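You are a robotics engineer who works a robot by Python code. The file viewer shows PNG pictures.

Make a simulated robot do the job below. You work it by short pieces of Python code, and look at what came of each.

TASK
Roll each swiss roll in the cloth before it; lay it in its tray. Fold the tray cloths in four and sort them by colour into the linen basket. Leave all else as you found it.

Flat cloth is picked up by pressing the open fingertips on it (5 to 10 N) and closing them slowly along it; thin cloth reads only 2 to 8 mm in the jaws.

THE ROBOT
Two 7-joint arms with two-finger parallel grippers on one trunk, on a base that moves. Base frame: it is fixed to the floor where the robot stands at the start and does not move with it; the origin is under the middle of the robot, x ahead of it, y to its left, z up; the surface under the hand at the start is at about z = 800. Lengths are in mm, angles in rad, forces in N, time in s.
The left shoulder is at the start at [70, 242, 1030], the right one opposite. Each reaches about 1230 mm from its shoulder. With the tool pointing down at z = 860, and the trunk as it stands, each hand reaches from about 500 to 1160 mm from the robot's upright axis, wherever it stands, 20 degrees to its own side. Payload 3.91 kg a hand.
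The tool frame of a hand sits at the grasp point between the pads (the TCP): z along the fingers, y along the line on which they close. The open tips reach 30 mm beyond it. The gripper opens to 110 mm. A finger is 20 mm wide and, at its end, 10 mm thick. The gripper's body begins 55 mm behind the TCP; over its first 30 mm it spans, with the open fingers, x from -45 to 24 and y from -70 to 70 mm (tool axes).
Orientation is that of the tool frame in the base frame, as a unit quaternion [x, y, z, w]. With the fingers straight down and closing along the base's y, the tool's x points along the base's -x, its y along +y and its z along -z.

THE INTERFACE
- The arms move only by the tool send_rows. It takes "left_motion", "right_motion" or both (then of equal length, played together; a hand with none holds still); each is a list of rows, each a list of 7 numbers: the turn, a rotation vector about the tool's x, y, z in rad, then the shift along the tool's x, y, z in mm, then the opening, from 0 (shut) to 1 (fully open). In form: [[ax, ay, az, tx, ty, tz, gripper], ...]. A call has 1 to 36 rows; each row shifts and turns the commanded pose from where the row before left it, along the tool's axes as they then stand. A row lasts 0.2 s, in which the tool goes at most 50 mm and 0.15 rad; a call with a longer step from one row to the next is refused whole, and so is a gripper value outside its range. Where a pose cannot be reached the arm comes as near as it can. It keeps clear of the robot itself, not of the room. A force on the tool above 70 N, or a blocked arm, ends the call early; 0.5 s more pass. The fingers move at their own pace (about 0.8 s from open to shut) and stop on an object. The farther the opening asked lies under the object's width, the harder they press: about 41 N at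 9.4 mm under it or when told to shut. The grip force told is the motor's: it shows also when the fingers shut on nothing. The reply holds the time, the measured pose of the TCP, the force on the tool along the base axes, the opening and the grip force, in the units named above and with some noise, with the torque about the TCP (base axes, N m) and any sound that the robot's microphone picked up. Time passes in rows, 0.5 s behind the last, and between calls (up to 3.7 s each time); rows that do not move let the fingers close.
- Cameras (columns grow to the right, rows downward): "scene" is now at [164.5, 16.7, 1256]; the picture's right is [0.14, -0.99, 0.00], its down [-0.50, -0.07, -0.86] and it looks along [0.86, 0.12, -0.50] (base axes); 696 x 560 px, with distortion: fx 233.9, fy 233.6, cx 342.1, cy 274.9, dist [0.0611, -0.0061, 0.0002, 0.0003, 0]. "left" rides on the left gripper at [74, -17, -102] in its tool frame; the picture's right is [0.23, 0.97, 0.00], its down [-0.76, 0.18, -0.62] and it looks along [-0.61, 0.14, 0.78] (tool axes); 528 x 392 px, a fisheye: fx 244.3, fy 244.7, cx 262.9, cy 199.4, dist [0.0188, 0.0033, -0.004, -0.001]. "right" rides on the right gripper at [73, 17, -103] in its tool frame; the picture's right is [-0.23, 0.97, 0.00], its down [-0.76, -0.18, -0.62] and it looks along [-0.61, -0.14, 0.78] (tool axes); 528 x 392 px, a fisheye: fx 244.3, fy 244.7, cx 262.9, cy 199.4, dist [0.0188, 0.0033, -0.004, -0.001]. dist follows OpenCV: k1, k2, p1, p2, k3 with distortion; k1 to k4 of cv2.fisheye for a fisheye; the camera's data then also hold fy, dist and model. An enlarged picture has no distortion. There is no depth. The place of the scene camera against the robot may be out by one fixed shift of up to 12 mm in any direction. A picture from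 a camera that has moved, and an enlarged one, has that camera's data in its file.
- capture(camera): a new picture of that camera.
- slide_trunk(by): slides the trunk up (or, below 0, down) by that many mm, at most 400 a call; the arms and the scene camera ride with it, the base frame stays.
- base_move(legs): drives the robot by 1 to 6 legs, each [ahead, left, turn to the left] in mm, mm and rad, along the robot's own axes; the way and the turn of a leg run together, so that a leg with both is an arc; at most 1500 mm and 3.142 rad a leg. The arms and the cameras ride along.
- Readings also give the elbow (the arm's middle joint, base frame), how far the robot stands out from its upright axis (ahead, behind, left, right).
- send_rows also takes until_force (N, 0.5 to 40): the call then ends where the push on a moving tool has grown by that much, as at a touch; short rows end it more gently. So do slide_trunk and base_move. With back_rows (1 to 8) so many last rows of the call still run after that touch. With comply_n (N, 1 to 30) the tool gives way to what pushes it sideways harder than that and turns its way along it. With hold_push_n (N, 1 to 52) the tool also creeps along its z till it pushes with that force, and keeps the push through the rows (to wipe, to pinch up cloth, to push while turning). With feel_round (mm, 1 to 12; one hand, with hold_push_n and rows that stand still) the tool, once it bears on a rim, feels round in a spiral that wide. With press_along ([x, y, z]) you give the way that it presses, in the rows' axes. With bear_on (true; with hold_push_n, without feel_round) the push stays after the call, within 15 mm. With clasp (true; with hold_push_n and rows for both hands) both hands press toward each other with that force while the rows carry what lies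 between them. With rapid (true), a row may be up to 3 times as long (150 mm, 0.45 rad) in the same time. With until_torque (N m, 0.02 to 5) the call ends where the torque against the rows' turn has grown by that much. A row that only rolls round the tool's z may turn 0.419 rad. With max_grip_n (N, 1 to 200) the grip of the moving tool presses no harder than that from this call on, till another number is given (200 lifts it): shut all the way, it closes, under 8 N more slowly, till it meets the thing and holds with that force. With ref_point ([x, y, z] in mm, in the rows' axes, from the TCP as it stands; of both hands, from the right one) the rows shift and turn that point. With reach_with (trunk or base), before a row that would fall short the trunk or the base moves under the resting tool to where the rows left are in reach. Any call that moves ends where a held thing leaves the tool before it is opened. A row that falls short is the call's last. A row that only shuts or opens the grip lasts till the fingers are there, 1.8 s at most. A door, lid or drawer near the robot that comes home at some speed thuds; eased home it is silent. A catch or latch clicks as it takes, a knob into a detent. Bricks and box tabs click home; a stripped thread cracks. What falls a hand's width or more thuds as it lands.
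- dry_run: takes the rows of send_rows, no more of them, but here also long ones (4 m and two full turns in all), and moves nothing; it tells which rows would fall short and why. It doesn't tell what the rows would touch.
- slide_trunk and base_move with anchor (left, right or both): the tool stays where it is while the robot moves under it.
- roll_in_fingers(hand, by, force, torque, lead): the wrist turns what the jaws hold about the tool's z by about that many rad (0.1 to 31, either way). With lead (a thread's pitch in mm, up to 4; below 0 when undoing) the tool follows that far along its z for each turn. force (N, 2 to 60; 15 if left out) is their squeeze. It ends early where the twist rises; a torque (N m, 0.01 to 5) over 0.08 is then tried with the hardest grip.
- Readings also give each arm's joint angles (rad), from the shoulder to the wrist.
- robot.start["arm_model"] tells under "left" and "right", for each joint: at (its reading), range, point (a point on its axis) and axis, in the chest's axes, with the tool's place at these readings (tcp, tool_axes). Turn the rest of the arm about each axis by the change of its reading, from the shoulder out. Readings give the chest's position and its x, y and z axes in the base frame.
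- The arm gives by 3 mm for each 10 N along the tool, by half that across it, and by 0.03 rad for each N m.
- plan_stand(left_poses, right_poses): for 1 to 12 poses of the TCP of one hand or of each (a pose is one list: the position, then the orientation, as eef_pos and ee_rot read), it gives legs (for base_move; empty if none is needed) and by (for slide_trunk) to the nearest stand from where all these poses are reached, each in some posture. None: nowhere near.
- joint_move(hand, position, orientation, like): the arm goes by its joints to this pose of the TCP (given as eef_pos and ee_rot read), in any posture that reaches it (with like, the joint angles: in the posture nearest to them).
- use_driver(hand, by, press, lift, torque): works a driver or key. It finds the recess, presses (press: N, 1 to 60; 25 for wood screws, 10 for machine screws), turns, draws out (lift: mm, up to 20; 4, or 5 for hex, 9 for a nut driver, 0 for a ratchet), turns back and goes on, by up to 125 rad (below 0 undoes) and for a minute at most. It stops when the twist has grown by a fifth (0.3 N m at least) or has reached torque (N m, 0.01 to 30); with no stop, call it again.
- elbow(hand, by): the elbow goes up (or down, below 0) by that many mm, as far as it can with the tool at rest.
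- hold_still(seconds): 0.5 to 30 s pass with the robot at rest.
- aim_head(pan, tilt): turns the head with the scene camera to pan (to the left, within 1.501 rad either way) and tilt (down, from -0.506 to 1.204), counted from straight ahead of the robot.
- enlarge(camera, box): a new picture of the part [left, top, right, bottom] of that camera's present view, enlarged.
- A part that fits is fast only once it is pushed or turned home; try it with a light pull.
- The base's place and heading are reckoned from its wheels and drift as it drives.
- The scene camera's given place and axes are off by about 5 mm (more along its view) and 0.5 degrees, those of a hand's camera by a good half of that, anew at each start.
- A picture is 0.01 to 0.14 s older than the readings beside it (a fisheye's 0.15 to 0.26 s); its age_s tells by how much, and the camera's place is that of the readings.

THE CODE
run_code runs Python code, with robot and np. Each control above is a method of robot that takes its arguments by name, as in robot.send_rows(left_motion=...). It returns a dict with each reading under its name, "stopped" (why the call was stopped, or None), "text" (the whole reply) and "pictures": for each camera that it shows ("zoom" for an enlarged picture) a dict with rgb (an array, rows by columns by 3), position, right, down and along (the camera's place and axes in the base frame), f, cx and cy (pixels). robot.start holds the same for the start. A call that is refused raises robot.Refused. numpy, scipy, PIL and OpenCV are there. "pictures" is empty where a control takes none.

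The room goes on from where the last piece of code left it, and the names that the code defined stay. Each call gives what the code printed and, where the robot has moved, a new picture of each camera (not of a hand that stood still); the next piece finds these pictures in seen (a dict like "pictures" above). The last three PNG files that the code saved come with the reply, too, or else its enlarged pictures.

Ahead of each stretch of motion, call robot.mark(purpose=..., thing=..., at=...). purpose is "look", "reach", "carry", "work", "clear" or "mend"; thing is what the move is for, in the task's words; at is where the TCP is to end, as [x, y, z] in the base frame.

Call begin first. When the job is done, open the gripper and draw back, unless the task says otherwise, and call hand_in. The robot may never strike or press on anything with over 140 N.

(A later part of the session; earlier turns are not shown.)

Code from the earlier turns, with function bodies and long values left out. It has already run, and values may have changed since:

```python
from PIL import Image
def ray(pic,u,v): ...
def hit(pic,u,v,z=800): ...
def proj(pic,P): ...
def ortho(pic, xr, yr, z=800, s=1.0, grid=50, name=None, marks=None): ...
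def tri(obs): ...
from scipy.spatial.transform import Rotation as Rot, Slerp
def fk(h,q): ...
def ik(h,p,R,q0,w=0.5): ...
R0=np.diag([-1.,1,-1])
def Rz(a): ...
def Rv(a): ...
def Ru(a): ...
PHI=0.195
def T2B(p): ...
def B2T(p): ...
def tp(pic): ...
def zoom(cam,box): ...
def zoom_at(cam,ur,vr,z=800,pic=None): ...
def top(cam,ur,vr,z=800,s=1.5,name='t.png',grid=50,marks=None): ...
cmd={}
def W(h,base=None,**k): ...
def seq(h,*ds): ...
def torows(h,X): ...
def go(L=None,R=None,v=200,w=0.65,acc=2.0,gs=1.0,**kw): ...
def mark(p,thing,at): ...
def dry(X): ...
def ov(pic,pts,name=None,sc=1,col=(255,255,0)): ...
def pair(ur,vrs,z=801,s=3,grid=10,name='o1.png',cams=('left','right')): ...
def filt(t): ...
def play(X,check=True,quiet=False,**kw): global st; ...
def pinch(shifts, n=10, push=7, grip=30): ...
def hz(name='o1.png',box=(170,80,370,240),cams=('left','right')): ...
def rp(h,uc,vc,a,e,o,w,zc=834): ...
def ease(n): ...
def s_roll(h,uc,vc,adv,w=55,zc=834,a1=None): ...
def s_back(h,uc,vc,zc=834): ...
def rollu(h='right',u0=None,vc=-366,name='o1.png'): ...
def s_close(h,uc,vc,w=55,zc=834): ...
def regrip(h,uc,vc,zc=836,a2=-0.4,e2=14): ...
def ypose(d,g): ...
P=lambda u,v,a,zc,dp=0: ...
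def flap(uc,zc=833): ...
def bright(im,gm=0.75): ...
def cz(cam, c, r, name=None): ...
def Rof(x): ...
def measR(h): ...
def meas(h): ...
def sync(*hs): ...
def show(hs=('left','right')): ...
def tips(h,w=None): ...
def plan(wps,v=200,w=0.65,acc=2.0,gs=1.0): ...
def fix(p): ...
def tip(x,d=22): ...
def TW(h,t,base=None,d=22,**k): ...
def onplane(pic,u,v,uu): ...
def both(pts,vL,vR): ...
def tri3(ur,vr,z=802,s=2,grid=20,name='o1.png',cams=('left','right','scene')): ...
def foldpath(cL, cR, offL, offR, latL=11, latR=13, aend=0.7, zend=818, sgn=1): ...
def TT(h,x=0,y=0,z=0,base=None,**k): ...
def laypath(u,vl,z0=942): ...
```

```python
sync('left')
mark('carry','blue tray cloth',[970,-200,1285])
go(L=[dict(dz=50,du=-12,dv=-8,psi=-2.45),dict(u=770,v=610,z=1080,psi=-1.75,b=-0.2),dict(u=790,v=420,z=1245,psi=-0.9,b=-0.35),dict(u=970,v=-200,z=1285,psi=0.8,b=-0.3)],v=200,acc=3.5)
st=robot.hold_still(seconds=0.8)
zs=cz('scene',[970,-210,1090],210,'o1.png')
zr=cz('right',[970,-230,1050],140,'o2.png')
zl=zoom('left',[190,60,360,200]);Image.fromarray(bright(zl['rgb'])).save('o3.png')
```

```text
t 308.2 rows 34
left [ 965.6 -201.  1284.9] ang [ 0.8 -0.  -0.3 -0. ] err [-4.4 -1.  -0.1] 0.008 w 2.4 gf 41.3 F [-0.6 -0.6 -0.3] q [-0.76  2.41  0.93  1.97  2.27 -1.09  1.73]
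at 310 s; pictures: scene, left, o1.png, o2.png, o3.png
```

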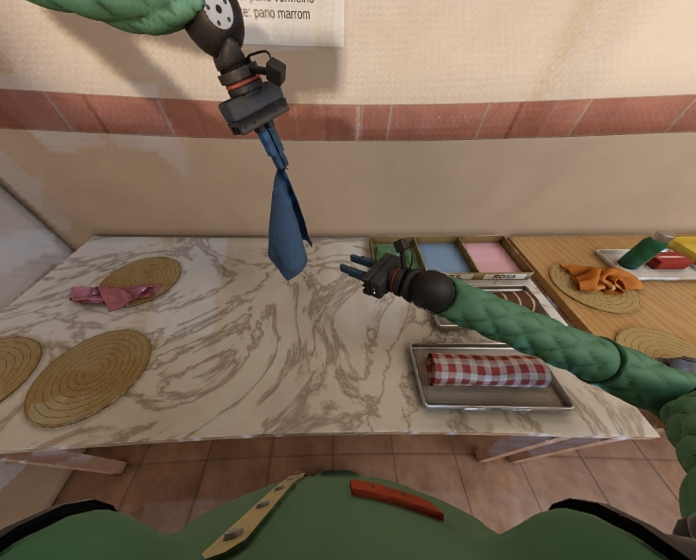

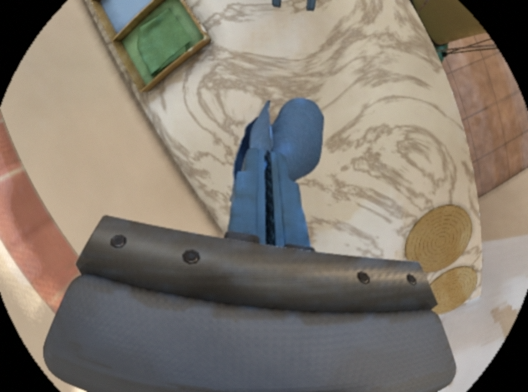

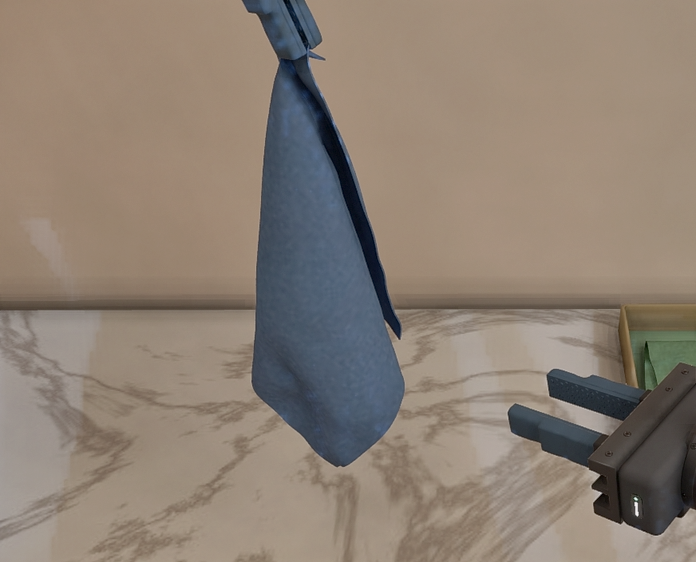

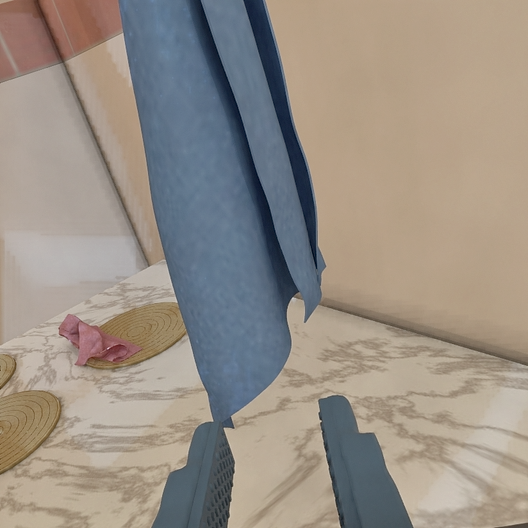

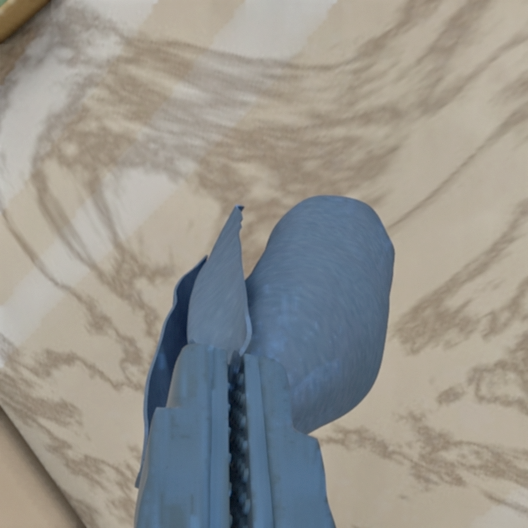

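```python
print(B2T(st['left_elbow']))
za=cz('scene',[965,-215,1215],65);zb=cz('scene',[965,-240,1045],65)
Image.fromarray(bright(np.hstack([za['rgb'],zb['rgb']]),0.6)).save('o1.png')
zr2=zoom('right',[220,0,330,130]);zl2=zoom('left',[225,85,305,175])
Image.fromarray(bright(np.hstack([zr2['rgb'],zl2['rgb']]),0.7)).save('o2.png')
```

```text
[ 658.7  249.8 1567.8]
at 311 s; pictures: o1.png, o2.png
```

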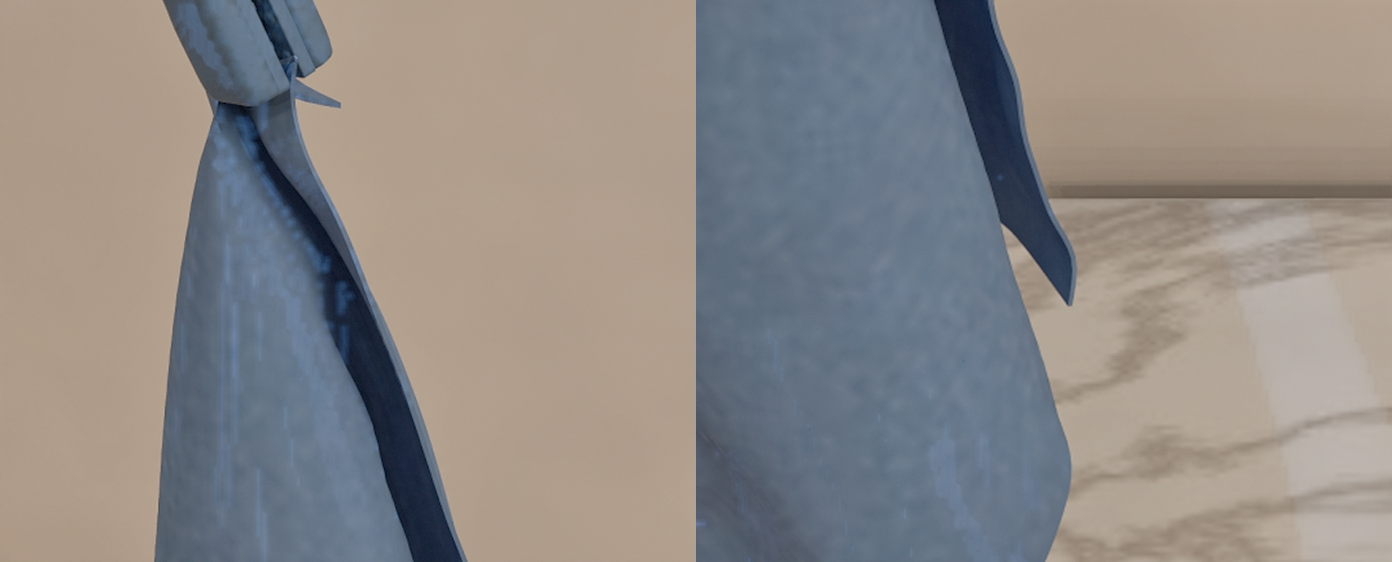

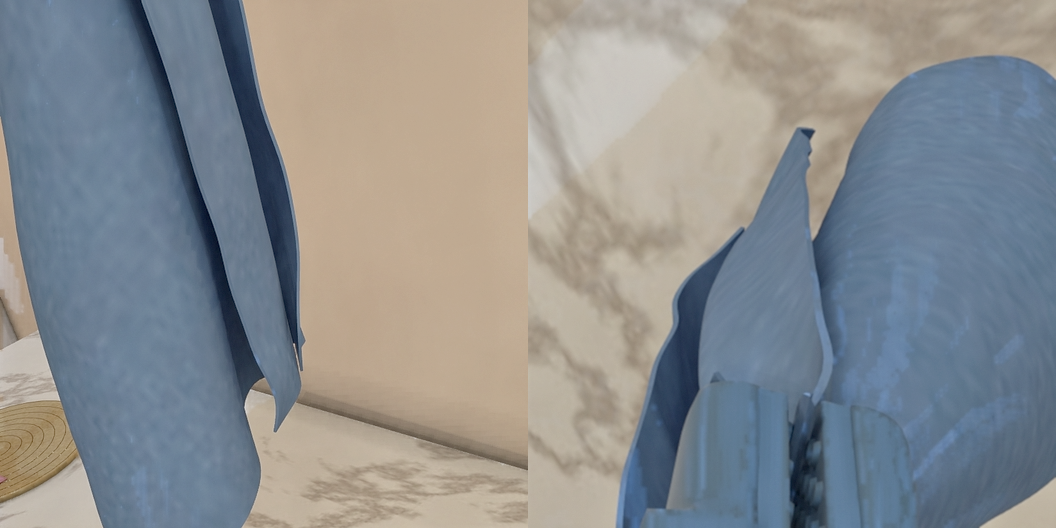

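```python
P_,e=tri([(fix(zb),375,304),(zr2,276,432),(zl2,286,130)]);print('P',P_,e)
Q_,e=tri([(zr2,301,371),(zl2,216,228)]);print('Q',Q_,e)
Rl=measR('left');ml=meas('left')[:3]
print('in left frame',(P_-ml)@Rl,(Q_-ml)@Rl, 'pinch',tip(meas('left')))
print('bottom',tri([(fix(zs),341,466),(zr,231,428)]))
print('tipfree',tri([(fix(za),341,105),(zl2,187,374)]))
# edge of P, further up
for (a,b) in (((373,255),None),((345,185),None),((322,90),None)):
    d=ray(fix(zb),*a)[0];o=fix(zb)['position']
    print(a,[proj(zr2,o+d*t)[0] for t in (640,660,680,700)])
```

```text
P [ 977.3 -248.2 1023.1] [1.6, 1.5, 1.8]
Q [1005.3 -235.4 1030.9] [1.2, 1.2]
in left frame [-30.2  14.8 264.2] [-56.9   1.8 253.1] pinch [ 965.6 -207.3 1263.9]
bottom (array([ 924.9, -192.7,  934. ]), [1.2, 1.2])
tipfree (array([ 969.4, -222.6, 1253.3]), [2.0, 2.0])
(373, 255) [array([137.3, 334.8]), array([182.3, 353. ]), array([221.6, 368.8]), array([256.1, 382.7])]
(345, 185) [array([136.7, 276.1]), array([182.5, 297. ]), array([222.4, 315.1]), array([257.3, 331.1])]
(322, 90) [array([141.5, 194.3]), array([188.6, 219.3]), array([229.5, 240.9]), array([265.3, 259.9])]
at 311 s; pictures: none, as the robot has not moved
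```

```python
sync('right')
xr=W('right',y=-0.75,b=1.38,g=0.29);R=Rof(xr)
def at(P,x,y,depth): 
    p=P+x*R[:,0]+y*R[:,1]+(depth-30)*R[:,2];return dict(u=p[0],v=p[1],z=p[2],y=-0.75,b=1.38,g=0.29)
print('Q in tool axes from P',(Q_-P_)@R)
mark('reach','blue tray cloth, second corner',Q_)
go(R=[at(P_,25,37,-30),at(P_,25,37,14),at(P_,25,30,18),at(P_,25,14,19)],v=110)
zr2=zoom('right',[190,60,350,220]);zl2=zoom('left',[215,65,315,165])
Image.fromarray(bright(np.hstack([zr2['rgb'],zl2['rgb']]),0.7)).save('o2.png')
```

```text
Q in tool axes from P [13.  11.8 26.5]
  >> the right forearm leant on something, up to 76 N | hardest press of base, trunk or arm so far: 73 N | stops so far: 1 | stopped in row 8 (right hand): the arm was blocked (forearm on something outside); the commanded pose is now the measured one
STOPPED stopped in row 8 (right hand): the arm was blocked (forearm on something outside); the commanded pose is now the measured one
t 313.8 rows 12
right [ 943.4 -331.5 1061.2] ang [-1.57  0.    1.38 -0.75] err [0. 0. 0.] 0.016 w 32.4 gf 0.1 F [-1.5  0.3  0.1] q [ 0.56  0.67 -0.83  2.28 -2.73  0.7   0.49]
at 314 s; hardest press of base, trunk or arm so far: 73 N; pictures: scene, right, left, o2.png
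```

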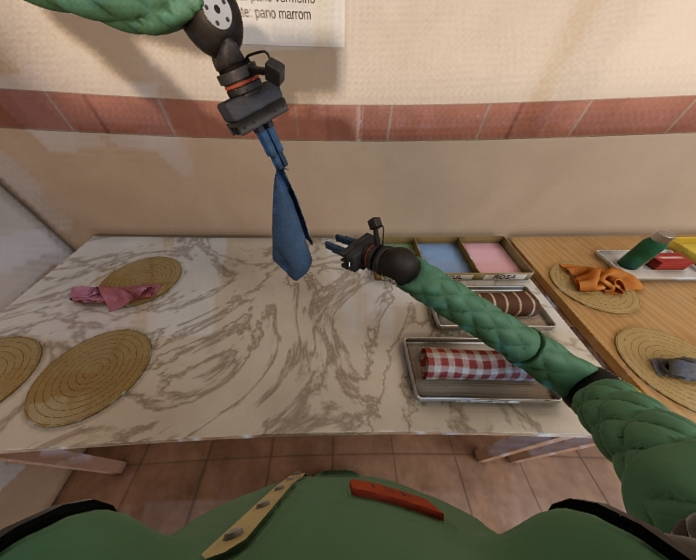

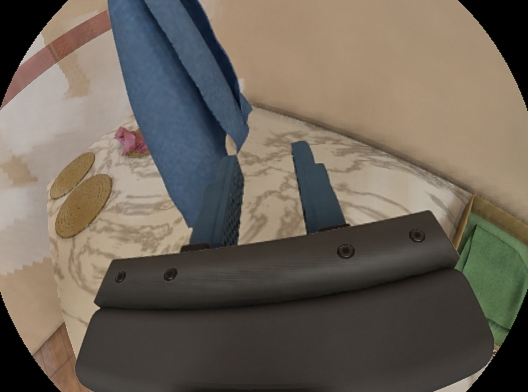

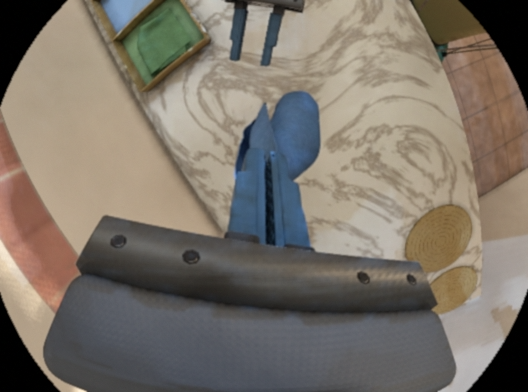

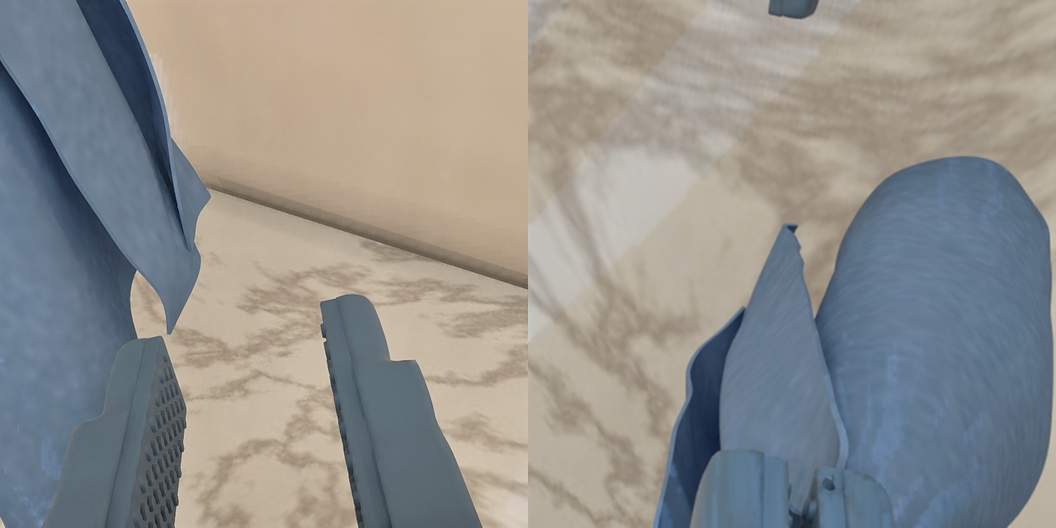

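```python
print(st['text'])
print('elbow',B2T(st['right_elbow']))
def joints3d(h,q=None):
    q=st[h+'_joint angles'] if q is None else q
    p,Rr,pts=fk(h,q);C=np.array(st['chest axes']).T
    return B2T(np.vstack([pts,p])@C.T+st['chest position'])
print(joints3d('right'))
zt=fix(zoom('scene',[390,300,690,470]));Image.fromarray(bright(zt['rgb'])).save('o1.png')
ortho(zt,(520,860),(-980,-460),825,2,20,'o2.png');
```

```text
time_s: 313.8
left_eef_pos: [984.5, -7.8, 1285.2]
left_ee_rot: [-0.469, 0.87, -0.144, -0.043]
left_contact_force: [-0.3, -1.1, -0.2]
left_moment: [0.05, -0.03, -0.09]
left_width: 2.4
left_grip_force: 40.8
left_joint angles: [-0.752, 2.407, 0.932, 1.977, 2.272, -1.086, 1.73]
left_elbow: [596.7, 373.9, 1569.1]
right_eef_pos: [989.7, -142.4, 1061.2]
right_ee_rot: [0.67, 0.382, 0.556, -0.309]
right_contact_force: [-1.5, 0.0, 0.1]
right_moment: [0.01, -0.03, -0.03]
right_width: 32.4
right_grip_force: 0.1
right_joint angles: [0.565, 0.667, -0.834, 2.279, -2.728, 0.698, 0.487]
right_elbow: [759.6, -753.2, 916.3]
right joints allow a turn about the tool's z of: [2.618, -3.665]
the right forearm leant on something, up to 76 N
trunk travel left (down, up): [-721.0, 219.0]
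robot x, y, heading: [337.1, -267.1, 0.187]
stands out: [749.0, 270.0, 680.0, 650.0]
chest position: [346.1, -264.0, 1274.6]
chest axes: [[0.983, 0.1834, -0.0077], [-0.1835, 0.983, -0.001], [0.0074, 0.0024, 1.0]]
head pan, tilt: [0.0, 0.798]
hardest press of base, trunk or arm so far: 73 N
stops so far: 1
stopped in row 8 (right hand): the arm was blocked (forearm on something outside); the commanded pose is now the measured one
elbow [ 599.3 -886.1  916.3]
[[ 347.4 -484.5 1275.3]
 [ 346.5 -571.1 1275.2]
 [ 413.8 -672.1 1167.6]
 [ 601.3 -886.4  915.5]
 [ 689.1 -756.   962. ]
 [ 808.6 -470.7 1101.9]
 [ 845.3 -431.  1091.8]
 [ 935.3 -333.5 1067. ]]
at 318 s; hardest press of base, trunk or arm so far: 73 N; pictures: o1.png, o2.png
```

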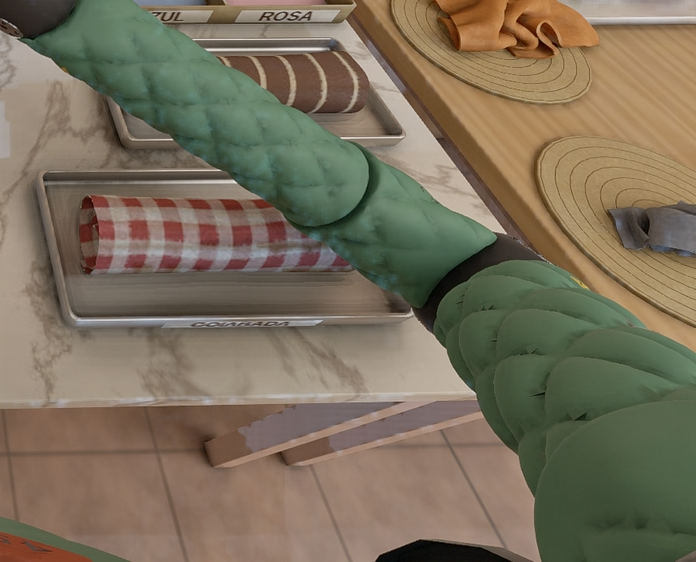

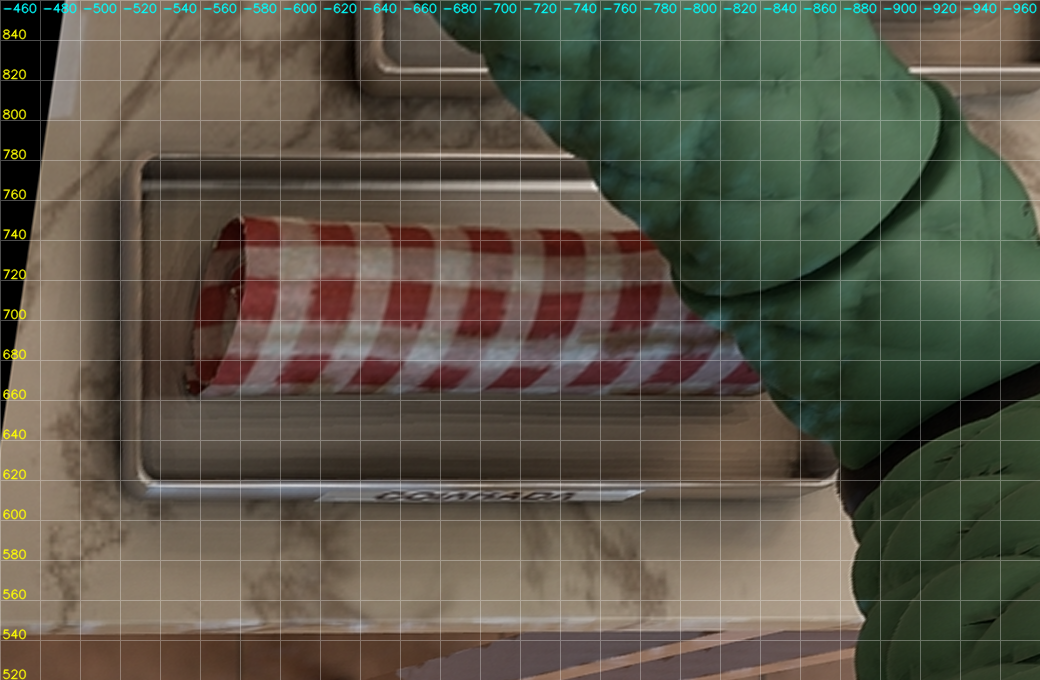

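```python
def show(hs=('left','right')):
    for h in hs:
        m=meas(h);re=Rot.from_matrix(measR(h)@Rof(cmd[h]).T).magnitude()
        print(h,m[:3],'ang',np.array2string(m[[3,4,5,7]],precision=2),'err',m[:3]-cmd[h][:3],round(re,3),'w',st[h+'_width'],'gf',st[h+'_grip_force'],'F',B2T(st[h+'_contact_force']),'q',np.array2string(np.array(st[h+'_joint angles']),precision=2),'elb',B2T(st[h+'_elbow']).round())
mark('mend','right elbow clear of the tray',meas('right')[:3]+[0,0,130])
st=robot.slide_trunk(by=130);print(filt(st['text']))
st=robot.hold_still(seconds=1.0)
def fullsync(h):
    m=meas(h);a,b,psi=Rot.from_matrix(Rz(-m[7])@measR(h)@R0.T).as_euler('YXZ')
    m[3]=psi+2*np.pi*np.round((m[3]-psi)/(2*np.pi));m[4]=a;m[5]=b;cmd[h]=m
sync();fullsync('right');show()
zb=cz('scene',[970,-240,1175],65)
zr2=zoom('right',[190,60,350,220]);zl2=zoom('left',[215,65,315,165])
Image.fromarray(bright(np.hstack([zr2['rgb'],zl2['rgb']]),0.7)).save('o2.png')
```

```text
['hardest press of base, trunk or arm so far: 73 N', 'stops so far: 1']
left [ 966.  -199.9 1414. ] ang [ 0.8 -0.  -0.3 -0. ] err [0. 0. 0.] 0.007 w 2.4 gf 41.1 F [-0.1  0.1 -1.7] q [-0.75  2.41  0.93  1.98  2.27 -1.09  1.73] elb [ 661.  252. 1697.]
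right [ 942.4 -332.6 1190.2] ang [-1.52  0.04  1.38 -0.75] err [0. 0. 0.] 0.0 w 32.4 gf 0.0 F [ 0.6 -0.4 -0.2] q [ 0.56  0.67 -0.83  2.28 -2.73  0.7   0.49] elb [ 601. -885. 1045.]
at 321 s; hardest press of base, trunk or arm so far: 73 N; pictures: scene, right, left, o2.png
```

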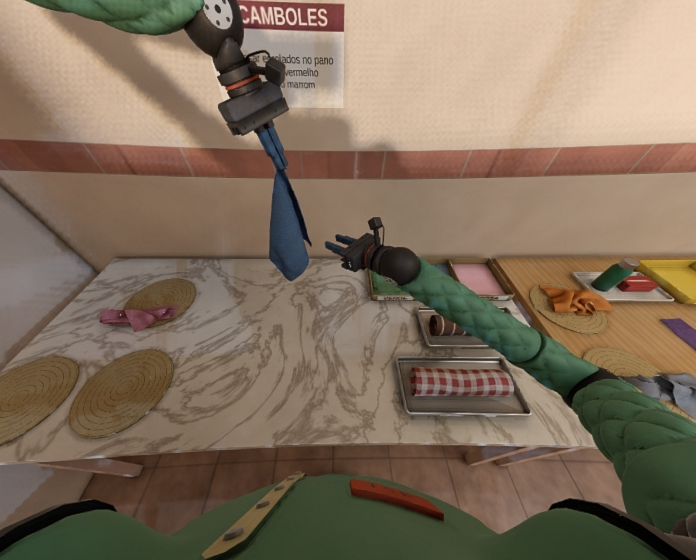

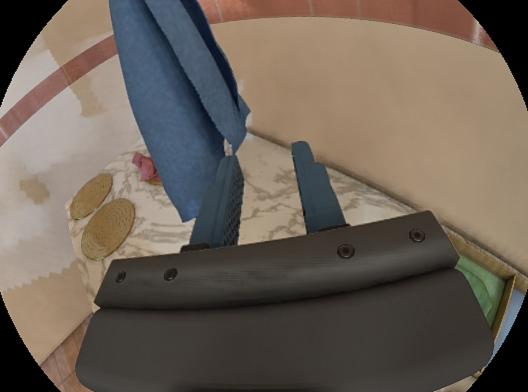

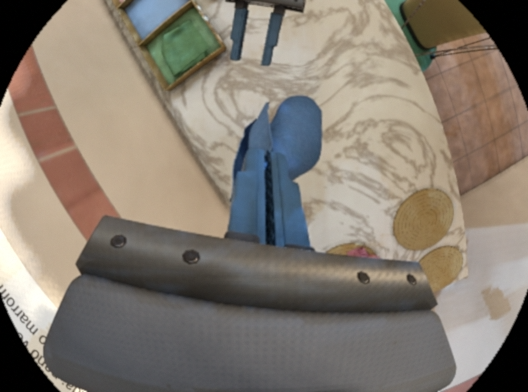

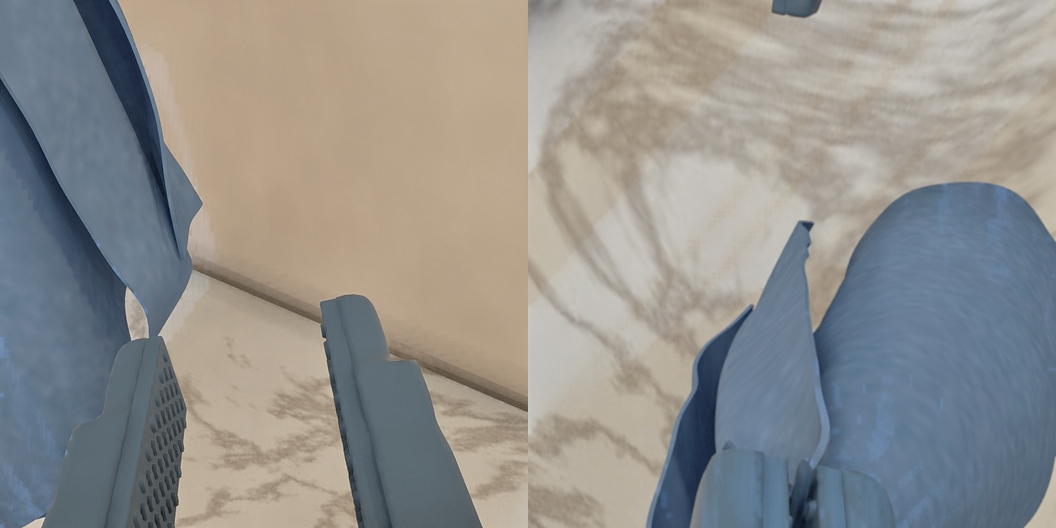

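```python
P_,e=tri([(zr2,156,340),(zl2,284,222)]);print('P',P_,e)
Q_,e=tri([(zr2,188,252),(zl2,223,306)]);print('Q',Q_,e)
xr=W('right',y=-0.75,b=1.38,a=0,psi=-np.pi/2,g=0.29);R=Rof(xr)
def at(P,x,y,depth,g=0.29): 
    p=P+x*R[:,0]+y*R[:,1]+(depth-30)*R[:,2];return dict(u=p[0],v=p[1],z=p[2],y=-0.75,b=1.38,a=0,psi=-np.pi/2,g=g)
print('Q in tool axes from P',(Q_-P_)@R)
mark('reach','blue tray cloth, second corner',Q_)
go(R=[at(P_,25,37,5),at(P_,25,32,16),at(P_,25,12,18)],v=70)
zr2=zoom('right',[190,60,350,220]);zl2=zoom('left',[215,65,315,165])
Image.fromarray(bright(np.hstack([zr2['rgb'],zl2['rgb']]),0.7)).save('o2.png')
```

```text
P [ 975.5 -250.7 1152.8] [2.0, 2.0]
Q [1003.9 -238.7 1163. ] [2.2, 2.2]
Q in tool axes from P [15.3 12.5 25.7]
  >> hardest press of base, trunk or arm so far: 73 N | stops so far: 1
t 323.3 rows 10
right [ 979.8 -265.2 1180.9] ang [-1.57  0.    1.38 -0.75] err [ 0.3 -1.1  1.3] 0.004 w 32.4 gf 0.1 F [-0.1  0.1 -0.1] q [ 0.6   0.51 -0.87  2.16 -2.79  0.73  0.47] elb [ 639. -811. 1021.]
at 323 s; hardest press of base, trunk or arm so far: 73 N; pictures: scene, right, o2.png
```

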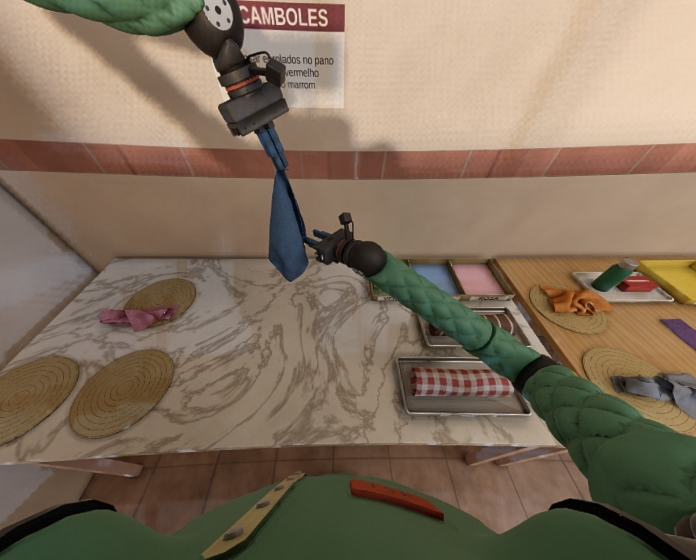

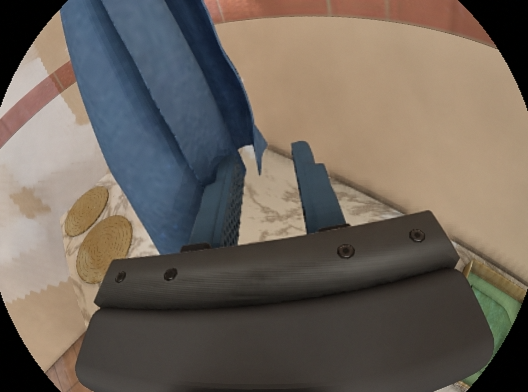

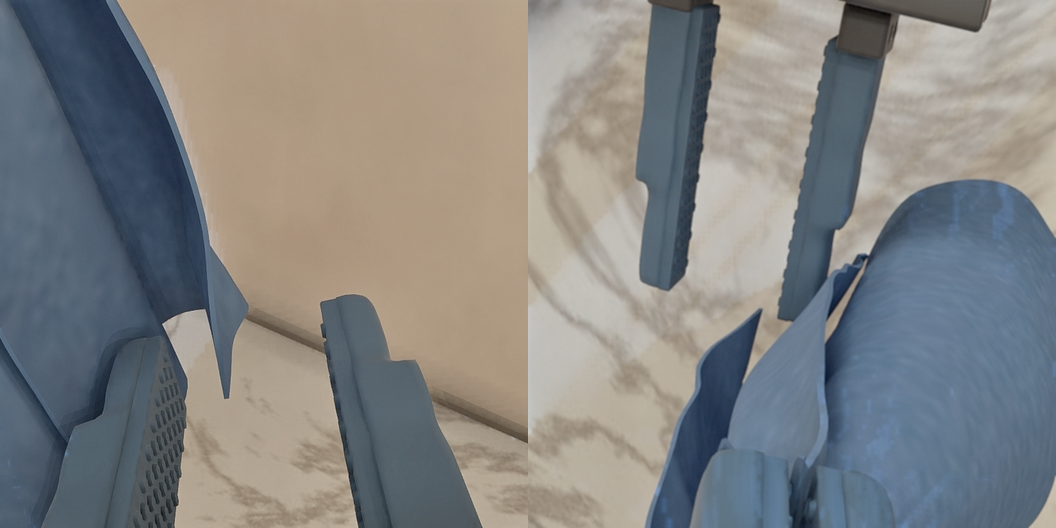

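```python
Q_,e=tri([(zr2,227,398),(zl2,232,310)]);print('Q',Q_,e,(Q_-meas('right')[:3])@R)
sync('right')
go(R=[at(Q_,12,2,23)],v=50)
zr2=zoom('right',[190,60,350,220]);zl2=zoom('left',[215,65,315,165])
Image.fromarray(bright(np.hstack([zr2['rgb'],zl2['rgb']]),0.7)).save('o2.png')
```

```text
Q [ 999.9 -233.4 1159. ] [0.3, 0.3] [-14.5  -6.9  40.4]
  >> hardest press of base, trunk or arm so far: 73 N | stops so far: 1
t 325.4 rows 6
right [1000.3 -236.2 1172.7] ang [-1.57  0.    1.38 -0.75] err [2.1 2.  0.6] 0.006 w 32.4 gf 0.1 F [-0.5 -0.2  1.1] q [ 0.62  0.45 -0.9   2.09 -2.81  0.72  0.46] elb [ 653. -783. 1016.]
at 325 s; hardest press of base, trunk or arm so far: 73 N; pictures: scene, right, o2.png
```

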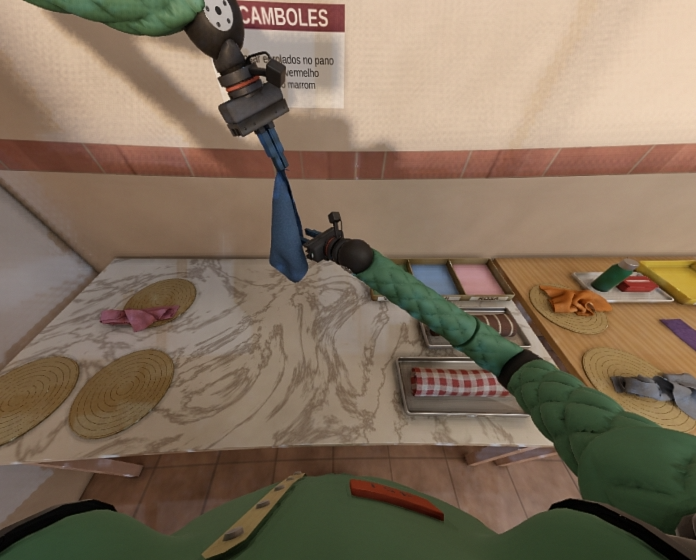

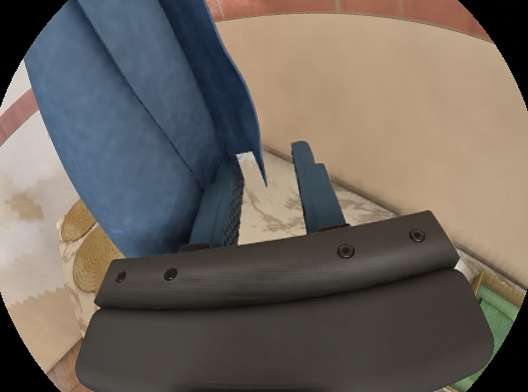

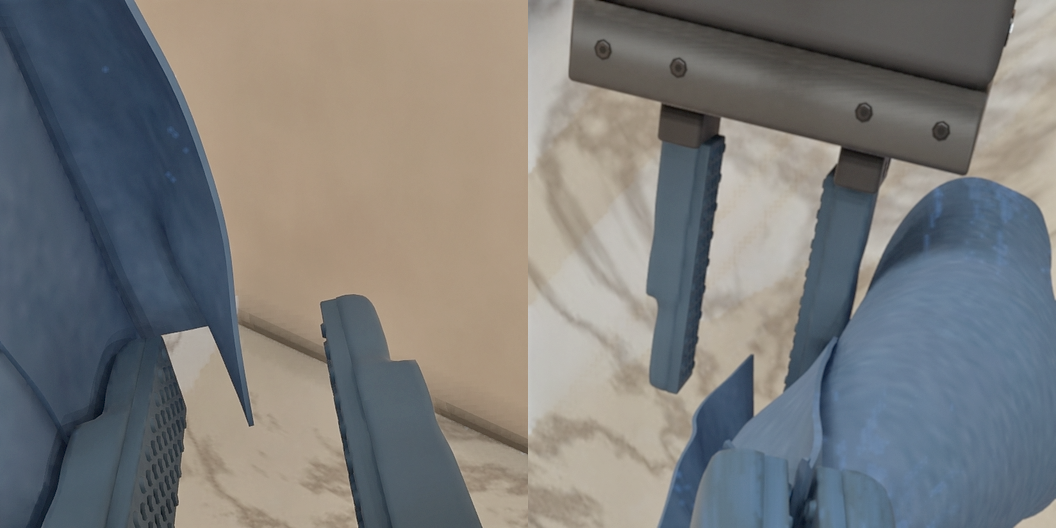

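```python
Q_,e=tri([(zr2,252,426),(zl2,224,355)]);print('Q',Q_,e,(Q_-meas('right')[:3])@R)
```

```text
Q [1011.2 -222.9 1157.7] [1.1, 1.1] [-11.5  -1.1  19.7]
at 325 s; hardest press of base, trunk or arm so far: 73 N; pictures: none, as the robot has not moved
```

```python
def filt(t): return [l for l in t.split('\n') if not l.startswith(('left_','right_','time_s','trunk travel','robot x','stands out','chest','head pan','left joints allow','right joints allow','hardest press of base, trunk or arm so far: 73','stops so far: 1'))]
play({'right':[TT('right',z=4),TT('right',z=9),TT('right',z=12,y=2,g=0.24),TT('right',z=12,y=2,g=0)]},check=False,max_grip_n=200)
zr2=zoom('right',[190,60,350,220]);zl2=zoom('left',[215,65,315,165])
Image.fromarray(bright(np.hstack([zr2['rgb'],zl2['rgb']]),0.7)).save('o2.png')
sync()
print(tip(cmd['left']),tip(cmd['right']),np.linalg.norm(tip(cmd['left'])-tip(cmd['right'])))
Lw=[TW('left',[985,-165,1360],psi=0.1,b=-0.3),TW('left',[1000,-150,1270],psi=-0.8,b=-0.3),TW('left',[1010,-135,1130],psi=-np.pi/2,b=-0.15)]
Rw=[TW('right',[1010,-290,1200],b=1.05,y=-0.5),TW('right',[1010,-345,1185],b=0.6,y=-0.2),TW('right',[1010,-365,1130],b=0.15,y=0)]
X=plan({'left':Lw,'right':Rw},acc=3)
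print([round(np.linalg.norm(tip(a)-tip(b))) for a,b in zip(X['left'],X['right'])]);print(dry(X))
def simarm(h,X):
    q=np.array(st[h+'_joint angles']);C=np.array(st['chest axes']).T;out=[]
    p0,R0_,_=fk(h,q);off=p0-C.T@(np.array(st[h+'_eef_pos'])-st['chest position'])
    for x in X:
        q,e=ik(h,C.T@(T2B(x[:3])-st['chest position'])+off,C.T@Rz(PHI)@Rof(x),q,w=3)
        out.append(np.r_[joints3d(h,q)[3],q*100,e])
    return np.array(out)
print(simarm('right',X['right'])[::3].round());print(simarm('left',X['left'])[::3].round())
```

```text
t 328.2 rows 4
right [1009.4 -229.4 1170.5] ang [-1.57  0.    1.38 -0.75] err [1.7 1.5 0.7] 0.002 w 1.7 gf 41.4 F [ 0.  -0.3  0.3] q [ 0.63  0.44 -0.9   2.07 -2.8   0.72  0.46] elb [ 661. -778. 1017.]
[ 964.8 -205.2 1392.8] [1024.1 -213.6 1166.3] 234.24549468769104
[232, 226, 217, 209, 205, 203, 204, 207, 208, 210, 211, 212, 213, 213, 213, 215, 217, 220, 224, 227, 229, 230]
every row is in reach
[[ 666. -780. 1020.   65.   45.  -90.  207. -278.   73.   46.    0.]
 [ 695. -840. 1089.   79.   57.  -96.  210. -247.   78.   37.    0.]
 [ 714. -883. 1157.   93.   67. -101.  209. -211.   87.   18.    0.]
 [ 726. -897. 1196.  102.   70. -105.  204. -186.  101.   -2.    0.]
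 [ 743. -895. 1225.  110.   69. -109.  199. -172.  119.  -17.    0.]
 [ 765. -880. 1251.  118.   66. -116.  193. -168.  137.  -26.    0.]
 [ 785. -860. 1268.  124.   62. -125.  189. -171.  152.  -33.    0.]
 [ 795. -847. 1274.  126.   59. -130.  187. -174.  159.  -35.    0.]]
[[ 663.  252. 1697.  -76.  241.   93.  197.  228. -110.  171.    0.]
 [ 665.  271. 1671.  -81.  236.   97.  196.  223. -113.  141.    0.]
 [ 671.  287. 1640.  -88.  232.  102.  196.  217. -116.  103.    0.]
 [ 680.  296. 1612.  -96.  229.  105.  196.  211. -116.   66.    0.]
 [ 690.  302. 1582. -104.  227.  108.  196.  204. -114.   29.    0.]
 [ 701.  305. 1552. -112.  227.  109.  196.  196. -111.   -8.    0.]
 [ 722.  285. 1551. -114.  232.   97.  195.  187. -105.  -42.    0.]
 [ 738.  267. 1555. -114.  237.   89.  194.  183. -100.  -58.    0.]]
at 329 s; hardest press of base, trunk or arm so far: 73 N; pictures: scene, right, o2.png
```

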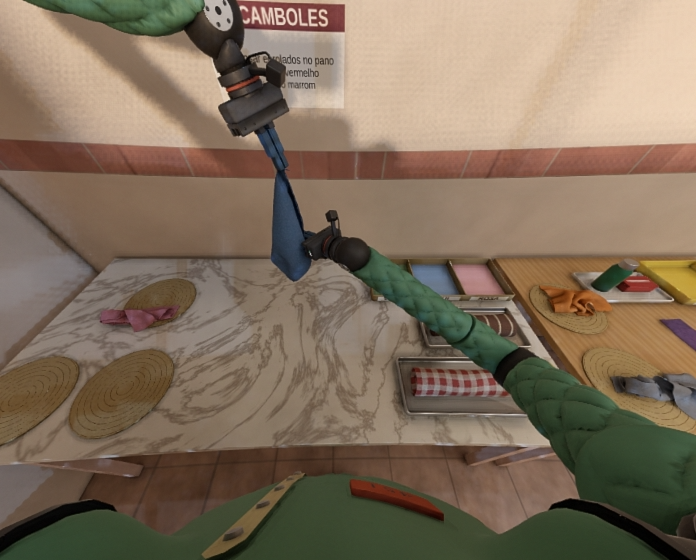

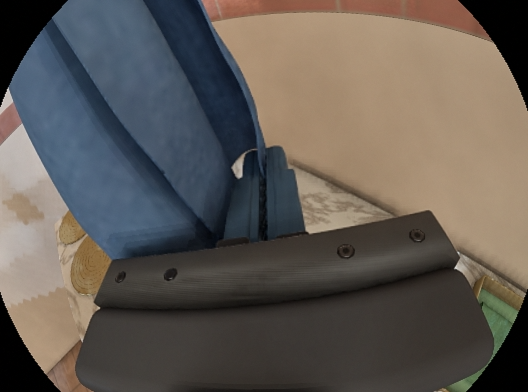

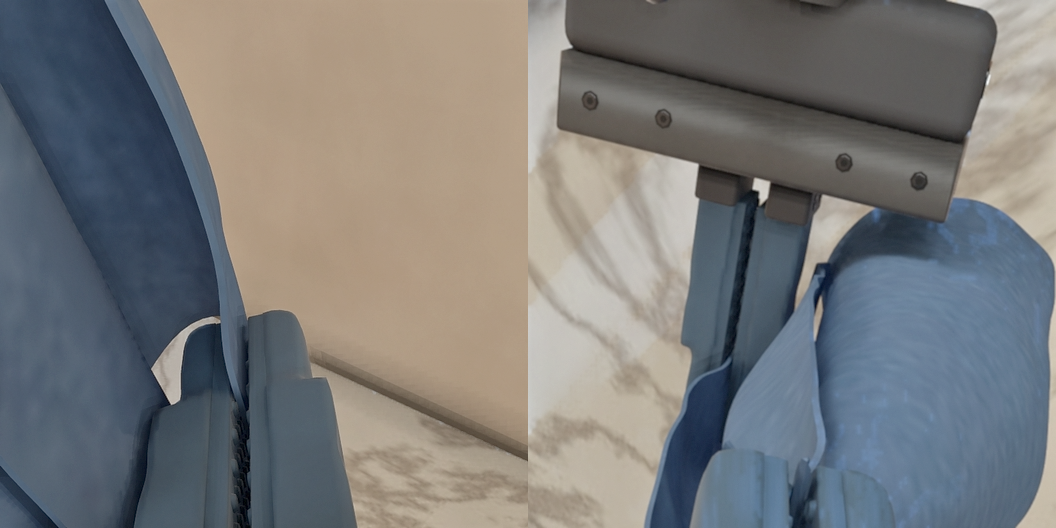

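```python
mark('work','blue tray cloth',Rw[-1])
play(X,check=False)
sync()
X={'left':[W('left',dv=3*k) for k in range(1,8)],'right':[W('right',dv=-3*k) for k in range(1,8)]}
play(X,until_force=2.0)
print(np.linalg.norm(tip(meas('left'))-tip(meas('right'))))
zs=cz('scene',[1010,-250,1020],200,'o1.png')
```

```text
t 334.4 rows 22
left [1011.3 -132.9 1154.4] ang [-1.57 -0.   -0.15 -0.  ] err [ 1.3 -1.2  2.6] 0.006 w 2.3 gf 40.8 F [-0.2  0.4 -0.4] q [-1.09  2.4   0.82  1.94  1.86 -0.94 -0.59] elb [ 738.  257. 1580.]
right [1008.8 -368.7 1150.6] ang [-1.57  0.    0.15  0.  ] err [-1.2 -0.4 -1.2] 0.003 w 1.7 gf 40.6 F [-0.   0.3 -0.1] q [ 1.3   0.6  -1.35  1.88 -1.72  1.55 -0.34] elb [ 791. -852. 1291.]
  >> stopped in row 7 (left hand): the force on the tool changed by as much as was asked; the commanded pose now lies on the row's line, as far along as the tool got
STOPPED stopped in row 7 (left hand): the force on the tool changed by as much as was asked; the commanded pose now lies on the row's line, as far along as the tool got
t 336.4 rows 7
left [1011.6 -118.1 1153.6] ang [-1.57 -0.   -0.15 -0.  ] err [0. 0. 0.] 0.008 w 2.3 gf 40.9 F [ 0.2 -1.3 -0.3] q [-1.08  2.38  0.81  1.94  1.87 -0.95 -0.62] elb [ 728.  267. 1576.]
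right [1008.7 -384.2 1149.2] ang [-1.57  0.    0.15  0.  ] err [0. 0. 0.] 0.003 w 1.7 gf 41.2 F [ 0.4  2.3 -0.2] q [ 1.29  0.63 -1.34  1.89 -1.72  1.55 -0.36] elb [ 785. -865. 1290.]
259.5568611055871
at 336 s; hardest press of base, trunk or arm so far: 73 N; pictures: scene, right, left, o1.png
```

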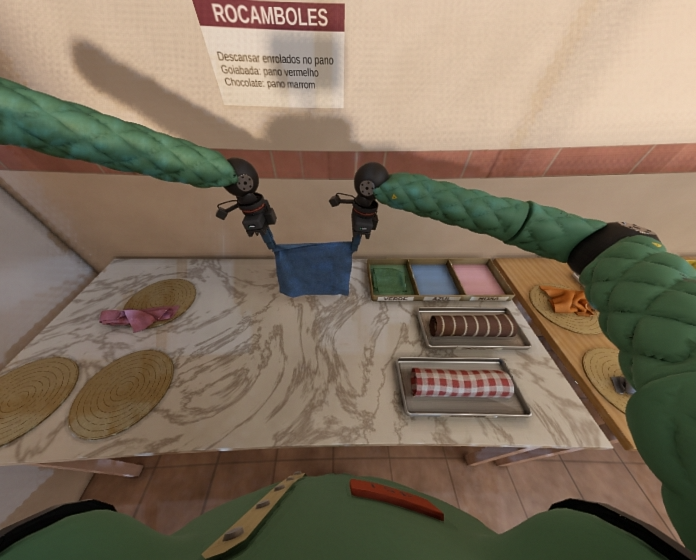

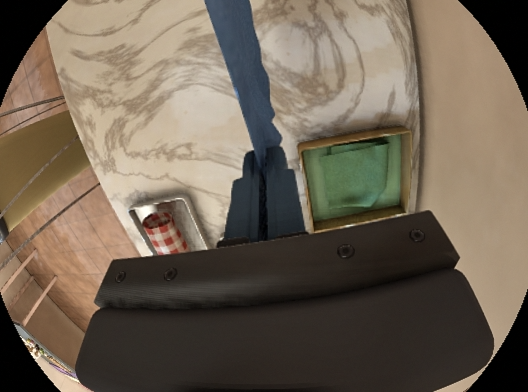

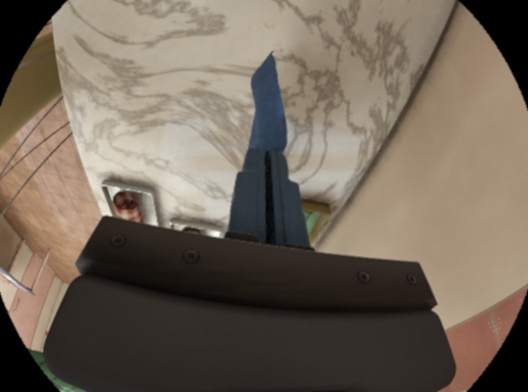

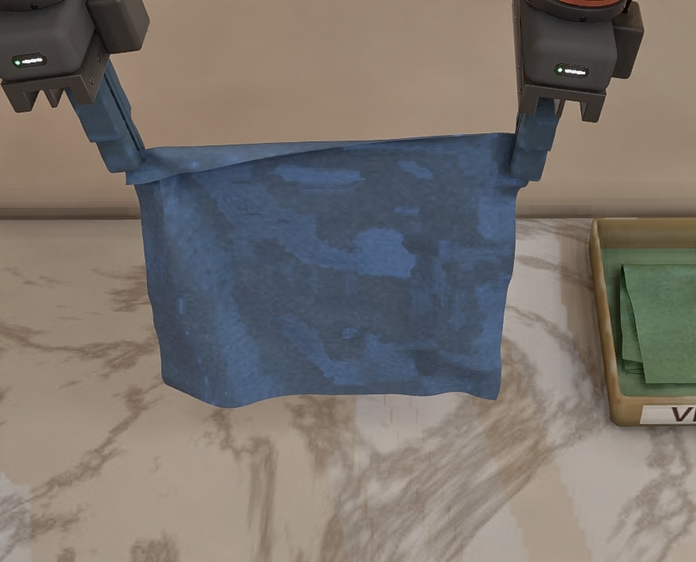

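```python
print(onplane(fix(zs),498,400,1005),onplane(fix(zs),163,383,1020),onplane(fix(zs),350,394,1012),tip(cmd['left']),tip(cmd['right']))
vL,vR=-118,-372
Wp=both([(1040,1095,0,0.1),(1050,1068,0,0.07),(1015,1040,0,0.03),(945,1000,0,0),(845,917,0.1,0)],vL,vR)
X=plan(Wp,v=110,acc=2);print(dry(X));print(simarm('left',X['left'])[::4].round());print(simarm('right',X['right'])[::4].round())
mark('work','blue tray cloth',Wp['right'][-1])
play(X)
ps=tri3((820,1100),(-420,-70),s=1.5)
```

```text
[1005.  -366.8  886. ] [1020.   -97.9  892.2] [1012.  -248.1  886.3] [1011.6 -121.4 1131.8] [1008.7 -380.9 1127.4]
left hand would fall short: row 14, 15, 16, 17 (row 14: joint 1, 2 at its end (1 is at the shoulder); short by 20.0 mm and 0.017 rad; another posture of the arm reaches the last pose; with reach_with the robot looks for a place from which the rows are in reach)
[[ 737.  261. 1575. -109.  239.   81.  193.  187.  -96.  -62.    0.]
 [ 781.  210. 1569. -114.  251.   72.  182.  186.  -89.  -63.    0.]
 [ 783.  205. 1572. -113.  252.   63.  197.  170.  -82.  -43.    0.]
 [ 792.  192. 1570. -114.  256.   53.  209.  155.  -72.  -25.    1.]
 [ 791.  195. 1567. -114.  256.   42.  216.  150.  -58.  -20.   31.]]
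[[ 794. -861. 1288.  129.   62. -135.  187. -172.  156.  -36.    0.]
 [ 808. -829. 1271.  127.   55. -142.  175. -180.  155.  -41.    0.]
 [ 793. -842. 1250.  122.   58. -147.  189. -187.  156.  -29.    0.]
 [ 774. -855. 1222.  116.   61. -152.  200. -194.  154.  -20.    0.]
 [ 756. -859. 1190.  108.   62. -157.  204. -196.  152.  -15.    0.]]
Traceback (most recent call last):
  File "code81", line 6, in <module>
    play(X)
    ~~~~^^^
  File "code17", line 8, in play
    if 'fall short' in t: raise RuntimeError(t)
                          ^^^^^^^^^^^^^^^^^^^^^
RuntimeError: left hand would fall short: row 14, 15, 16, 17 (row 14: joint 1, 2 at its end (1 is at the shoulder); short by 20.0 mm and 0.017 rad; another posture of the arm reaches the last pose; with reach_with the robot looks for a place from which the rows are in reach)
at 338 s; hardest press of base, trunk or arm so far: 73 N; pictures: scene
```

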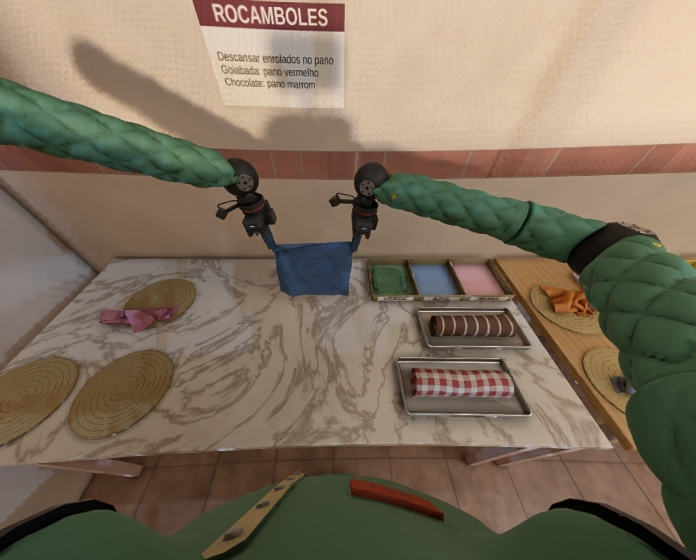

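```python
def simarm(h,X,dz=0):
    q=np.array(st[h+'_joint angles']);C=np.array(st['chest axes']).T;out=[]
    p0,R0_,_=fk(h,q);off=p0-C.T@(np.array(st[h+'_eef_pos'])-st['chest position'])
    for x in X:
        q,e=ik(h,C.T@(T2B(x[:3])-st['chest position']-[0,0,dz])+off,C.T@Rz(PHI)@Rof(x),q,w=3)
        out.append(np.r_[joints3d(h,q)[3]+[0,0,dz],q*100,e])
    return np.array(out)
Wf=both([(1010,1130,0,0.15),(1050,1068,0,0.07),(945,1000,0,0),(845,917,0.1,0),(900,912,0.2,0),(960,880,0.45,0),(1015,818,0.7,0)],vL,vR)
for dz in (-130,-200):
    print(dz)
    for hh in ('left','right'): print(simarm(hh,Wf[hh],dz).round()[[0,3,6]])
```

```text
-130
[[ 694.  278. 1493.  -94.  234.   89.  194.  201. -113.  -66.    0.]
 [ 739.  264. 1434. -111.  238.   68.  224.  162.  -96.  -28.    0.]
 [ 792.  193. 1439. -114.  256.   51.  176.  239.  -94. -100.  115.]]
[[ 813. -850. 1223.  143.   60. -126.  187. -157.  168.  -32.    0.]
 [ 778. -866. 1119.  121.   63. -148.  214. -178.  163.   -9.    0.]
 [ 819. -745. 1066.  114.   38. -144.  132. -138.  186.  -60.    0.]]
-200
[[ 677.  279. 1446.  -87.  234.   93.  191.  208. -122.  -68.    0.]
 [ 708.  280. 1397. -100.  234.   73.  227.  174. -104.  -33.    0.]
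 [ 792.  190. 1371. -114.  256.   60.  171.  241. -113.  -98.   78.]]
[[ 820. -843. 1189.  151.   58. -122.  185. -149.  175.  -31.    0.]
 [ 790. -866. 1087.  130.   63. -142.  217. -166.  169.   -6.    0.]
 [ 827. -758. 1028.  120.   41. -142.  139. -132.  191.  -53.    0.]]
at 338 s; hardest press of base, trunk or arm so far: 73 N; pictures: none, as the robot has not moved
```

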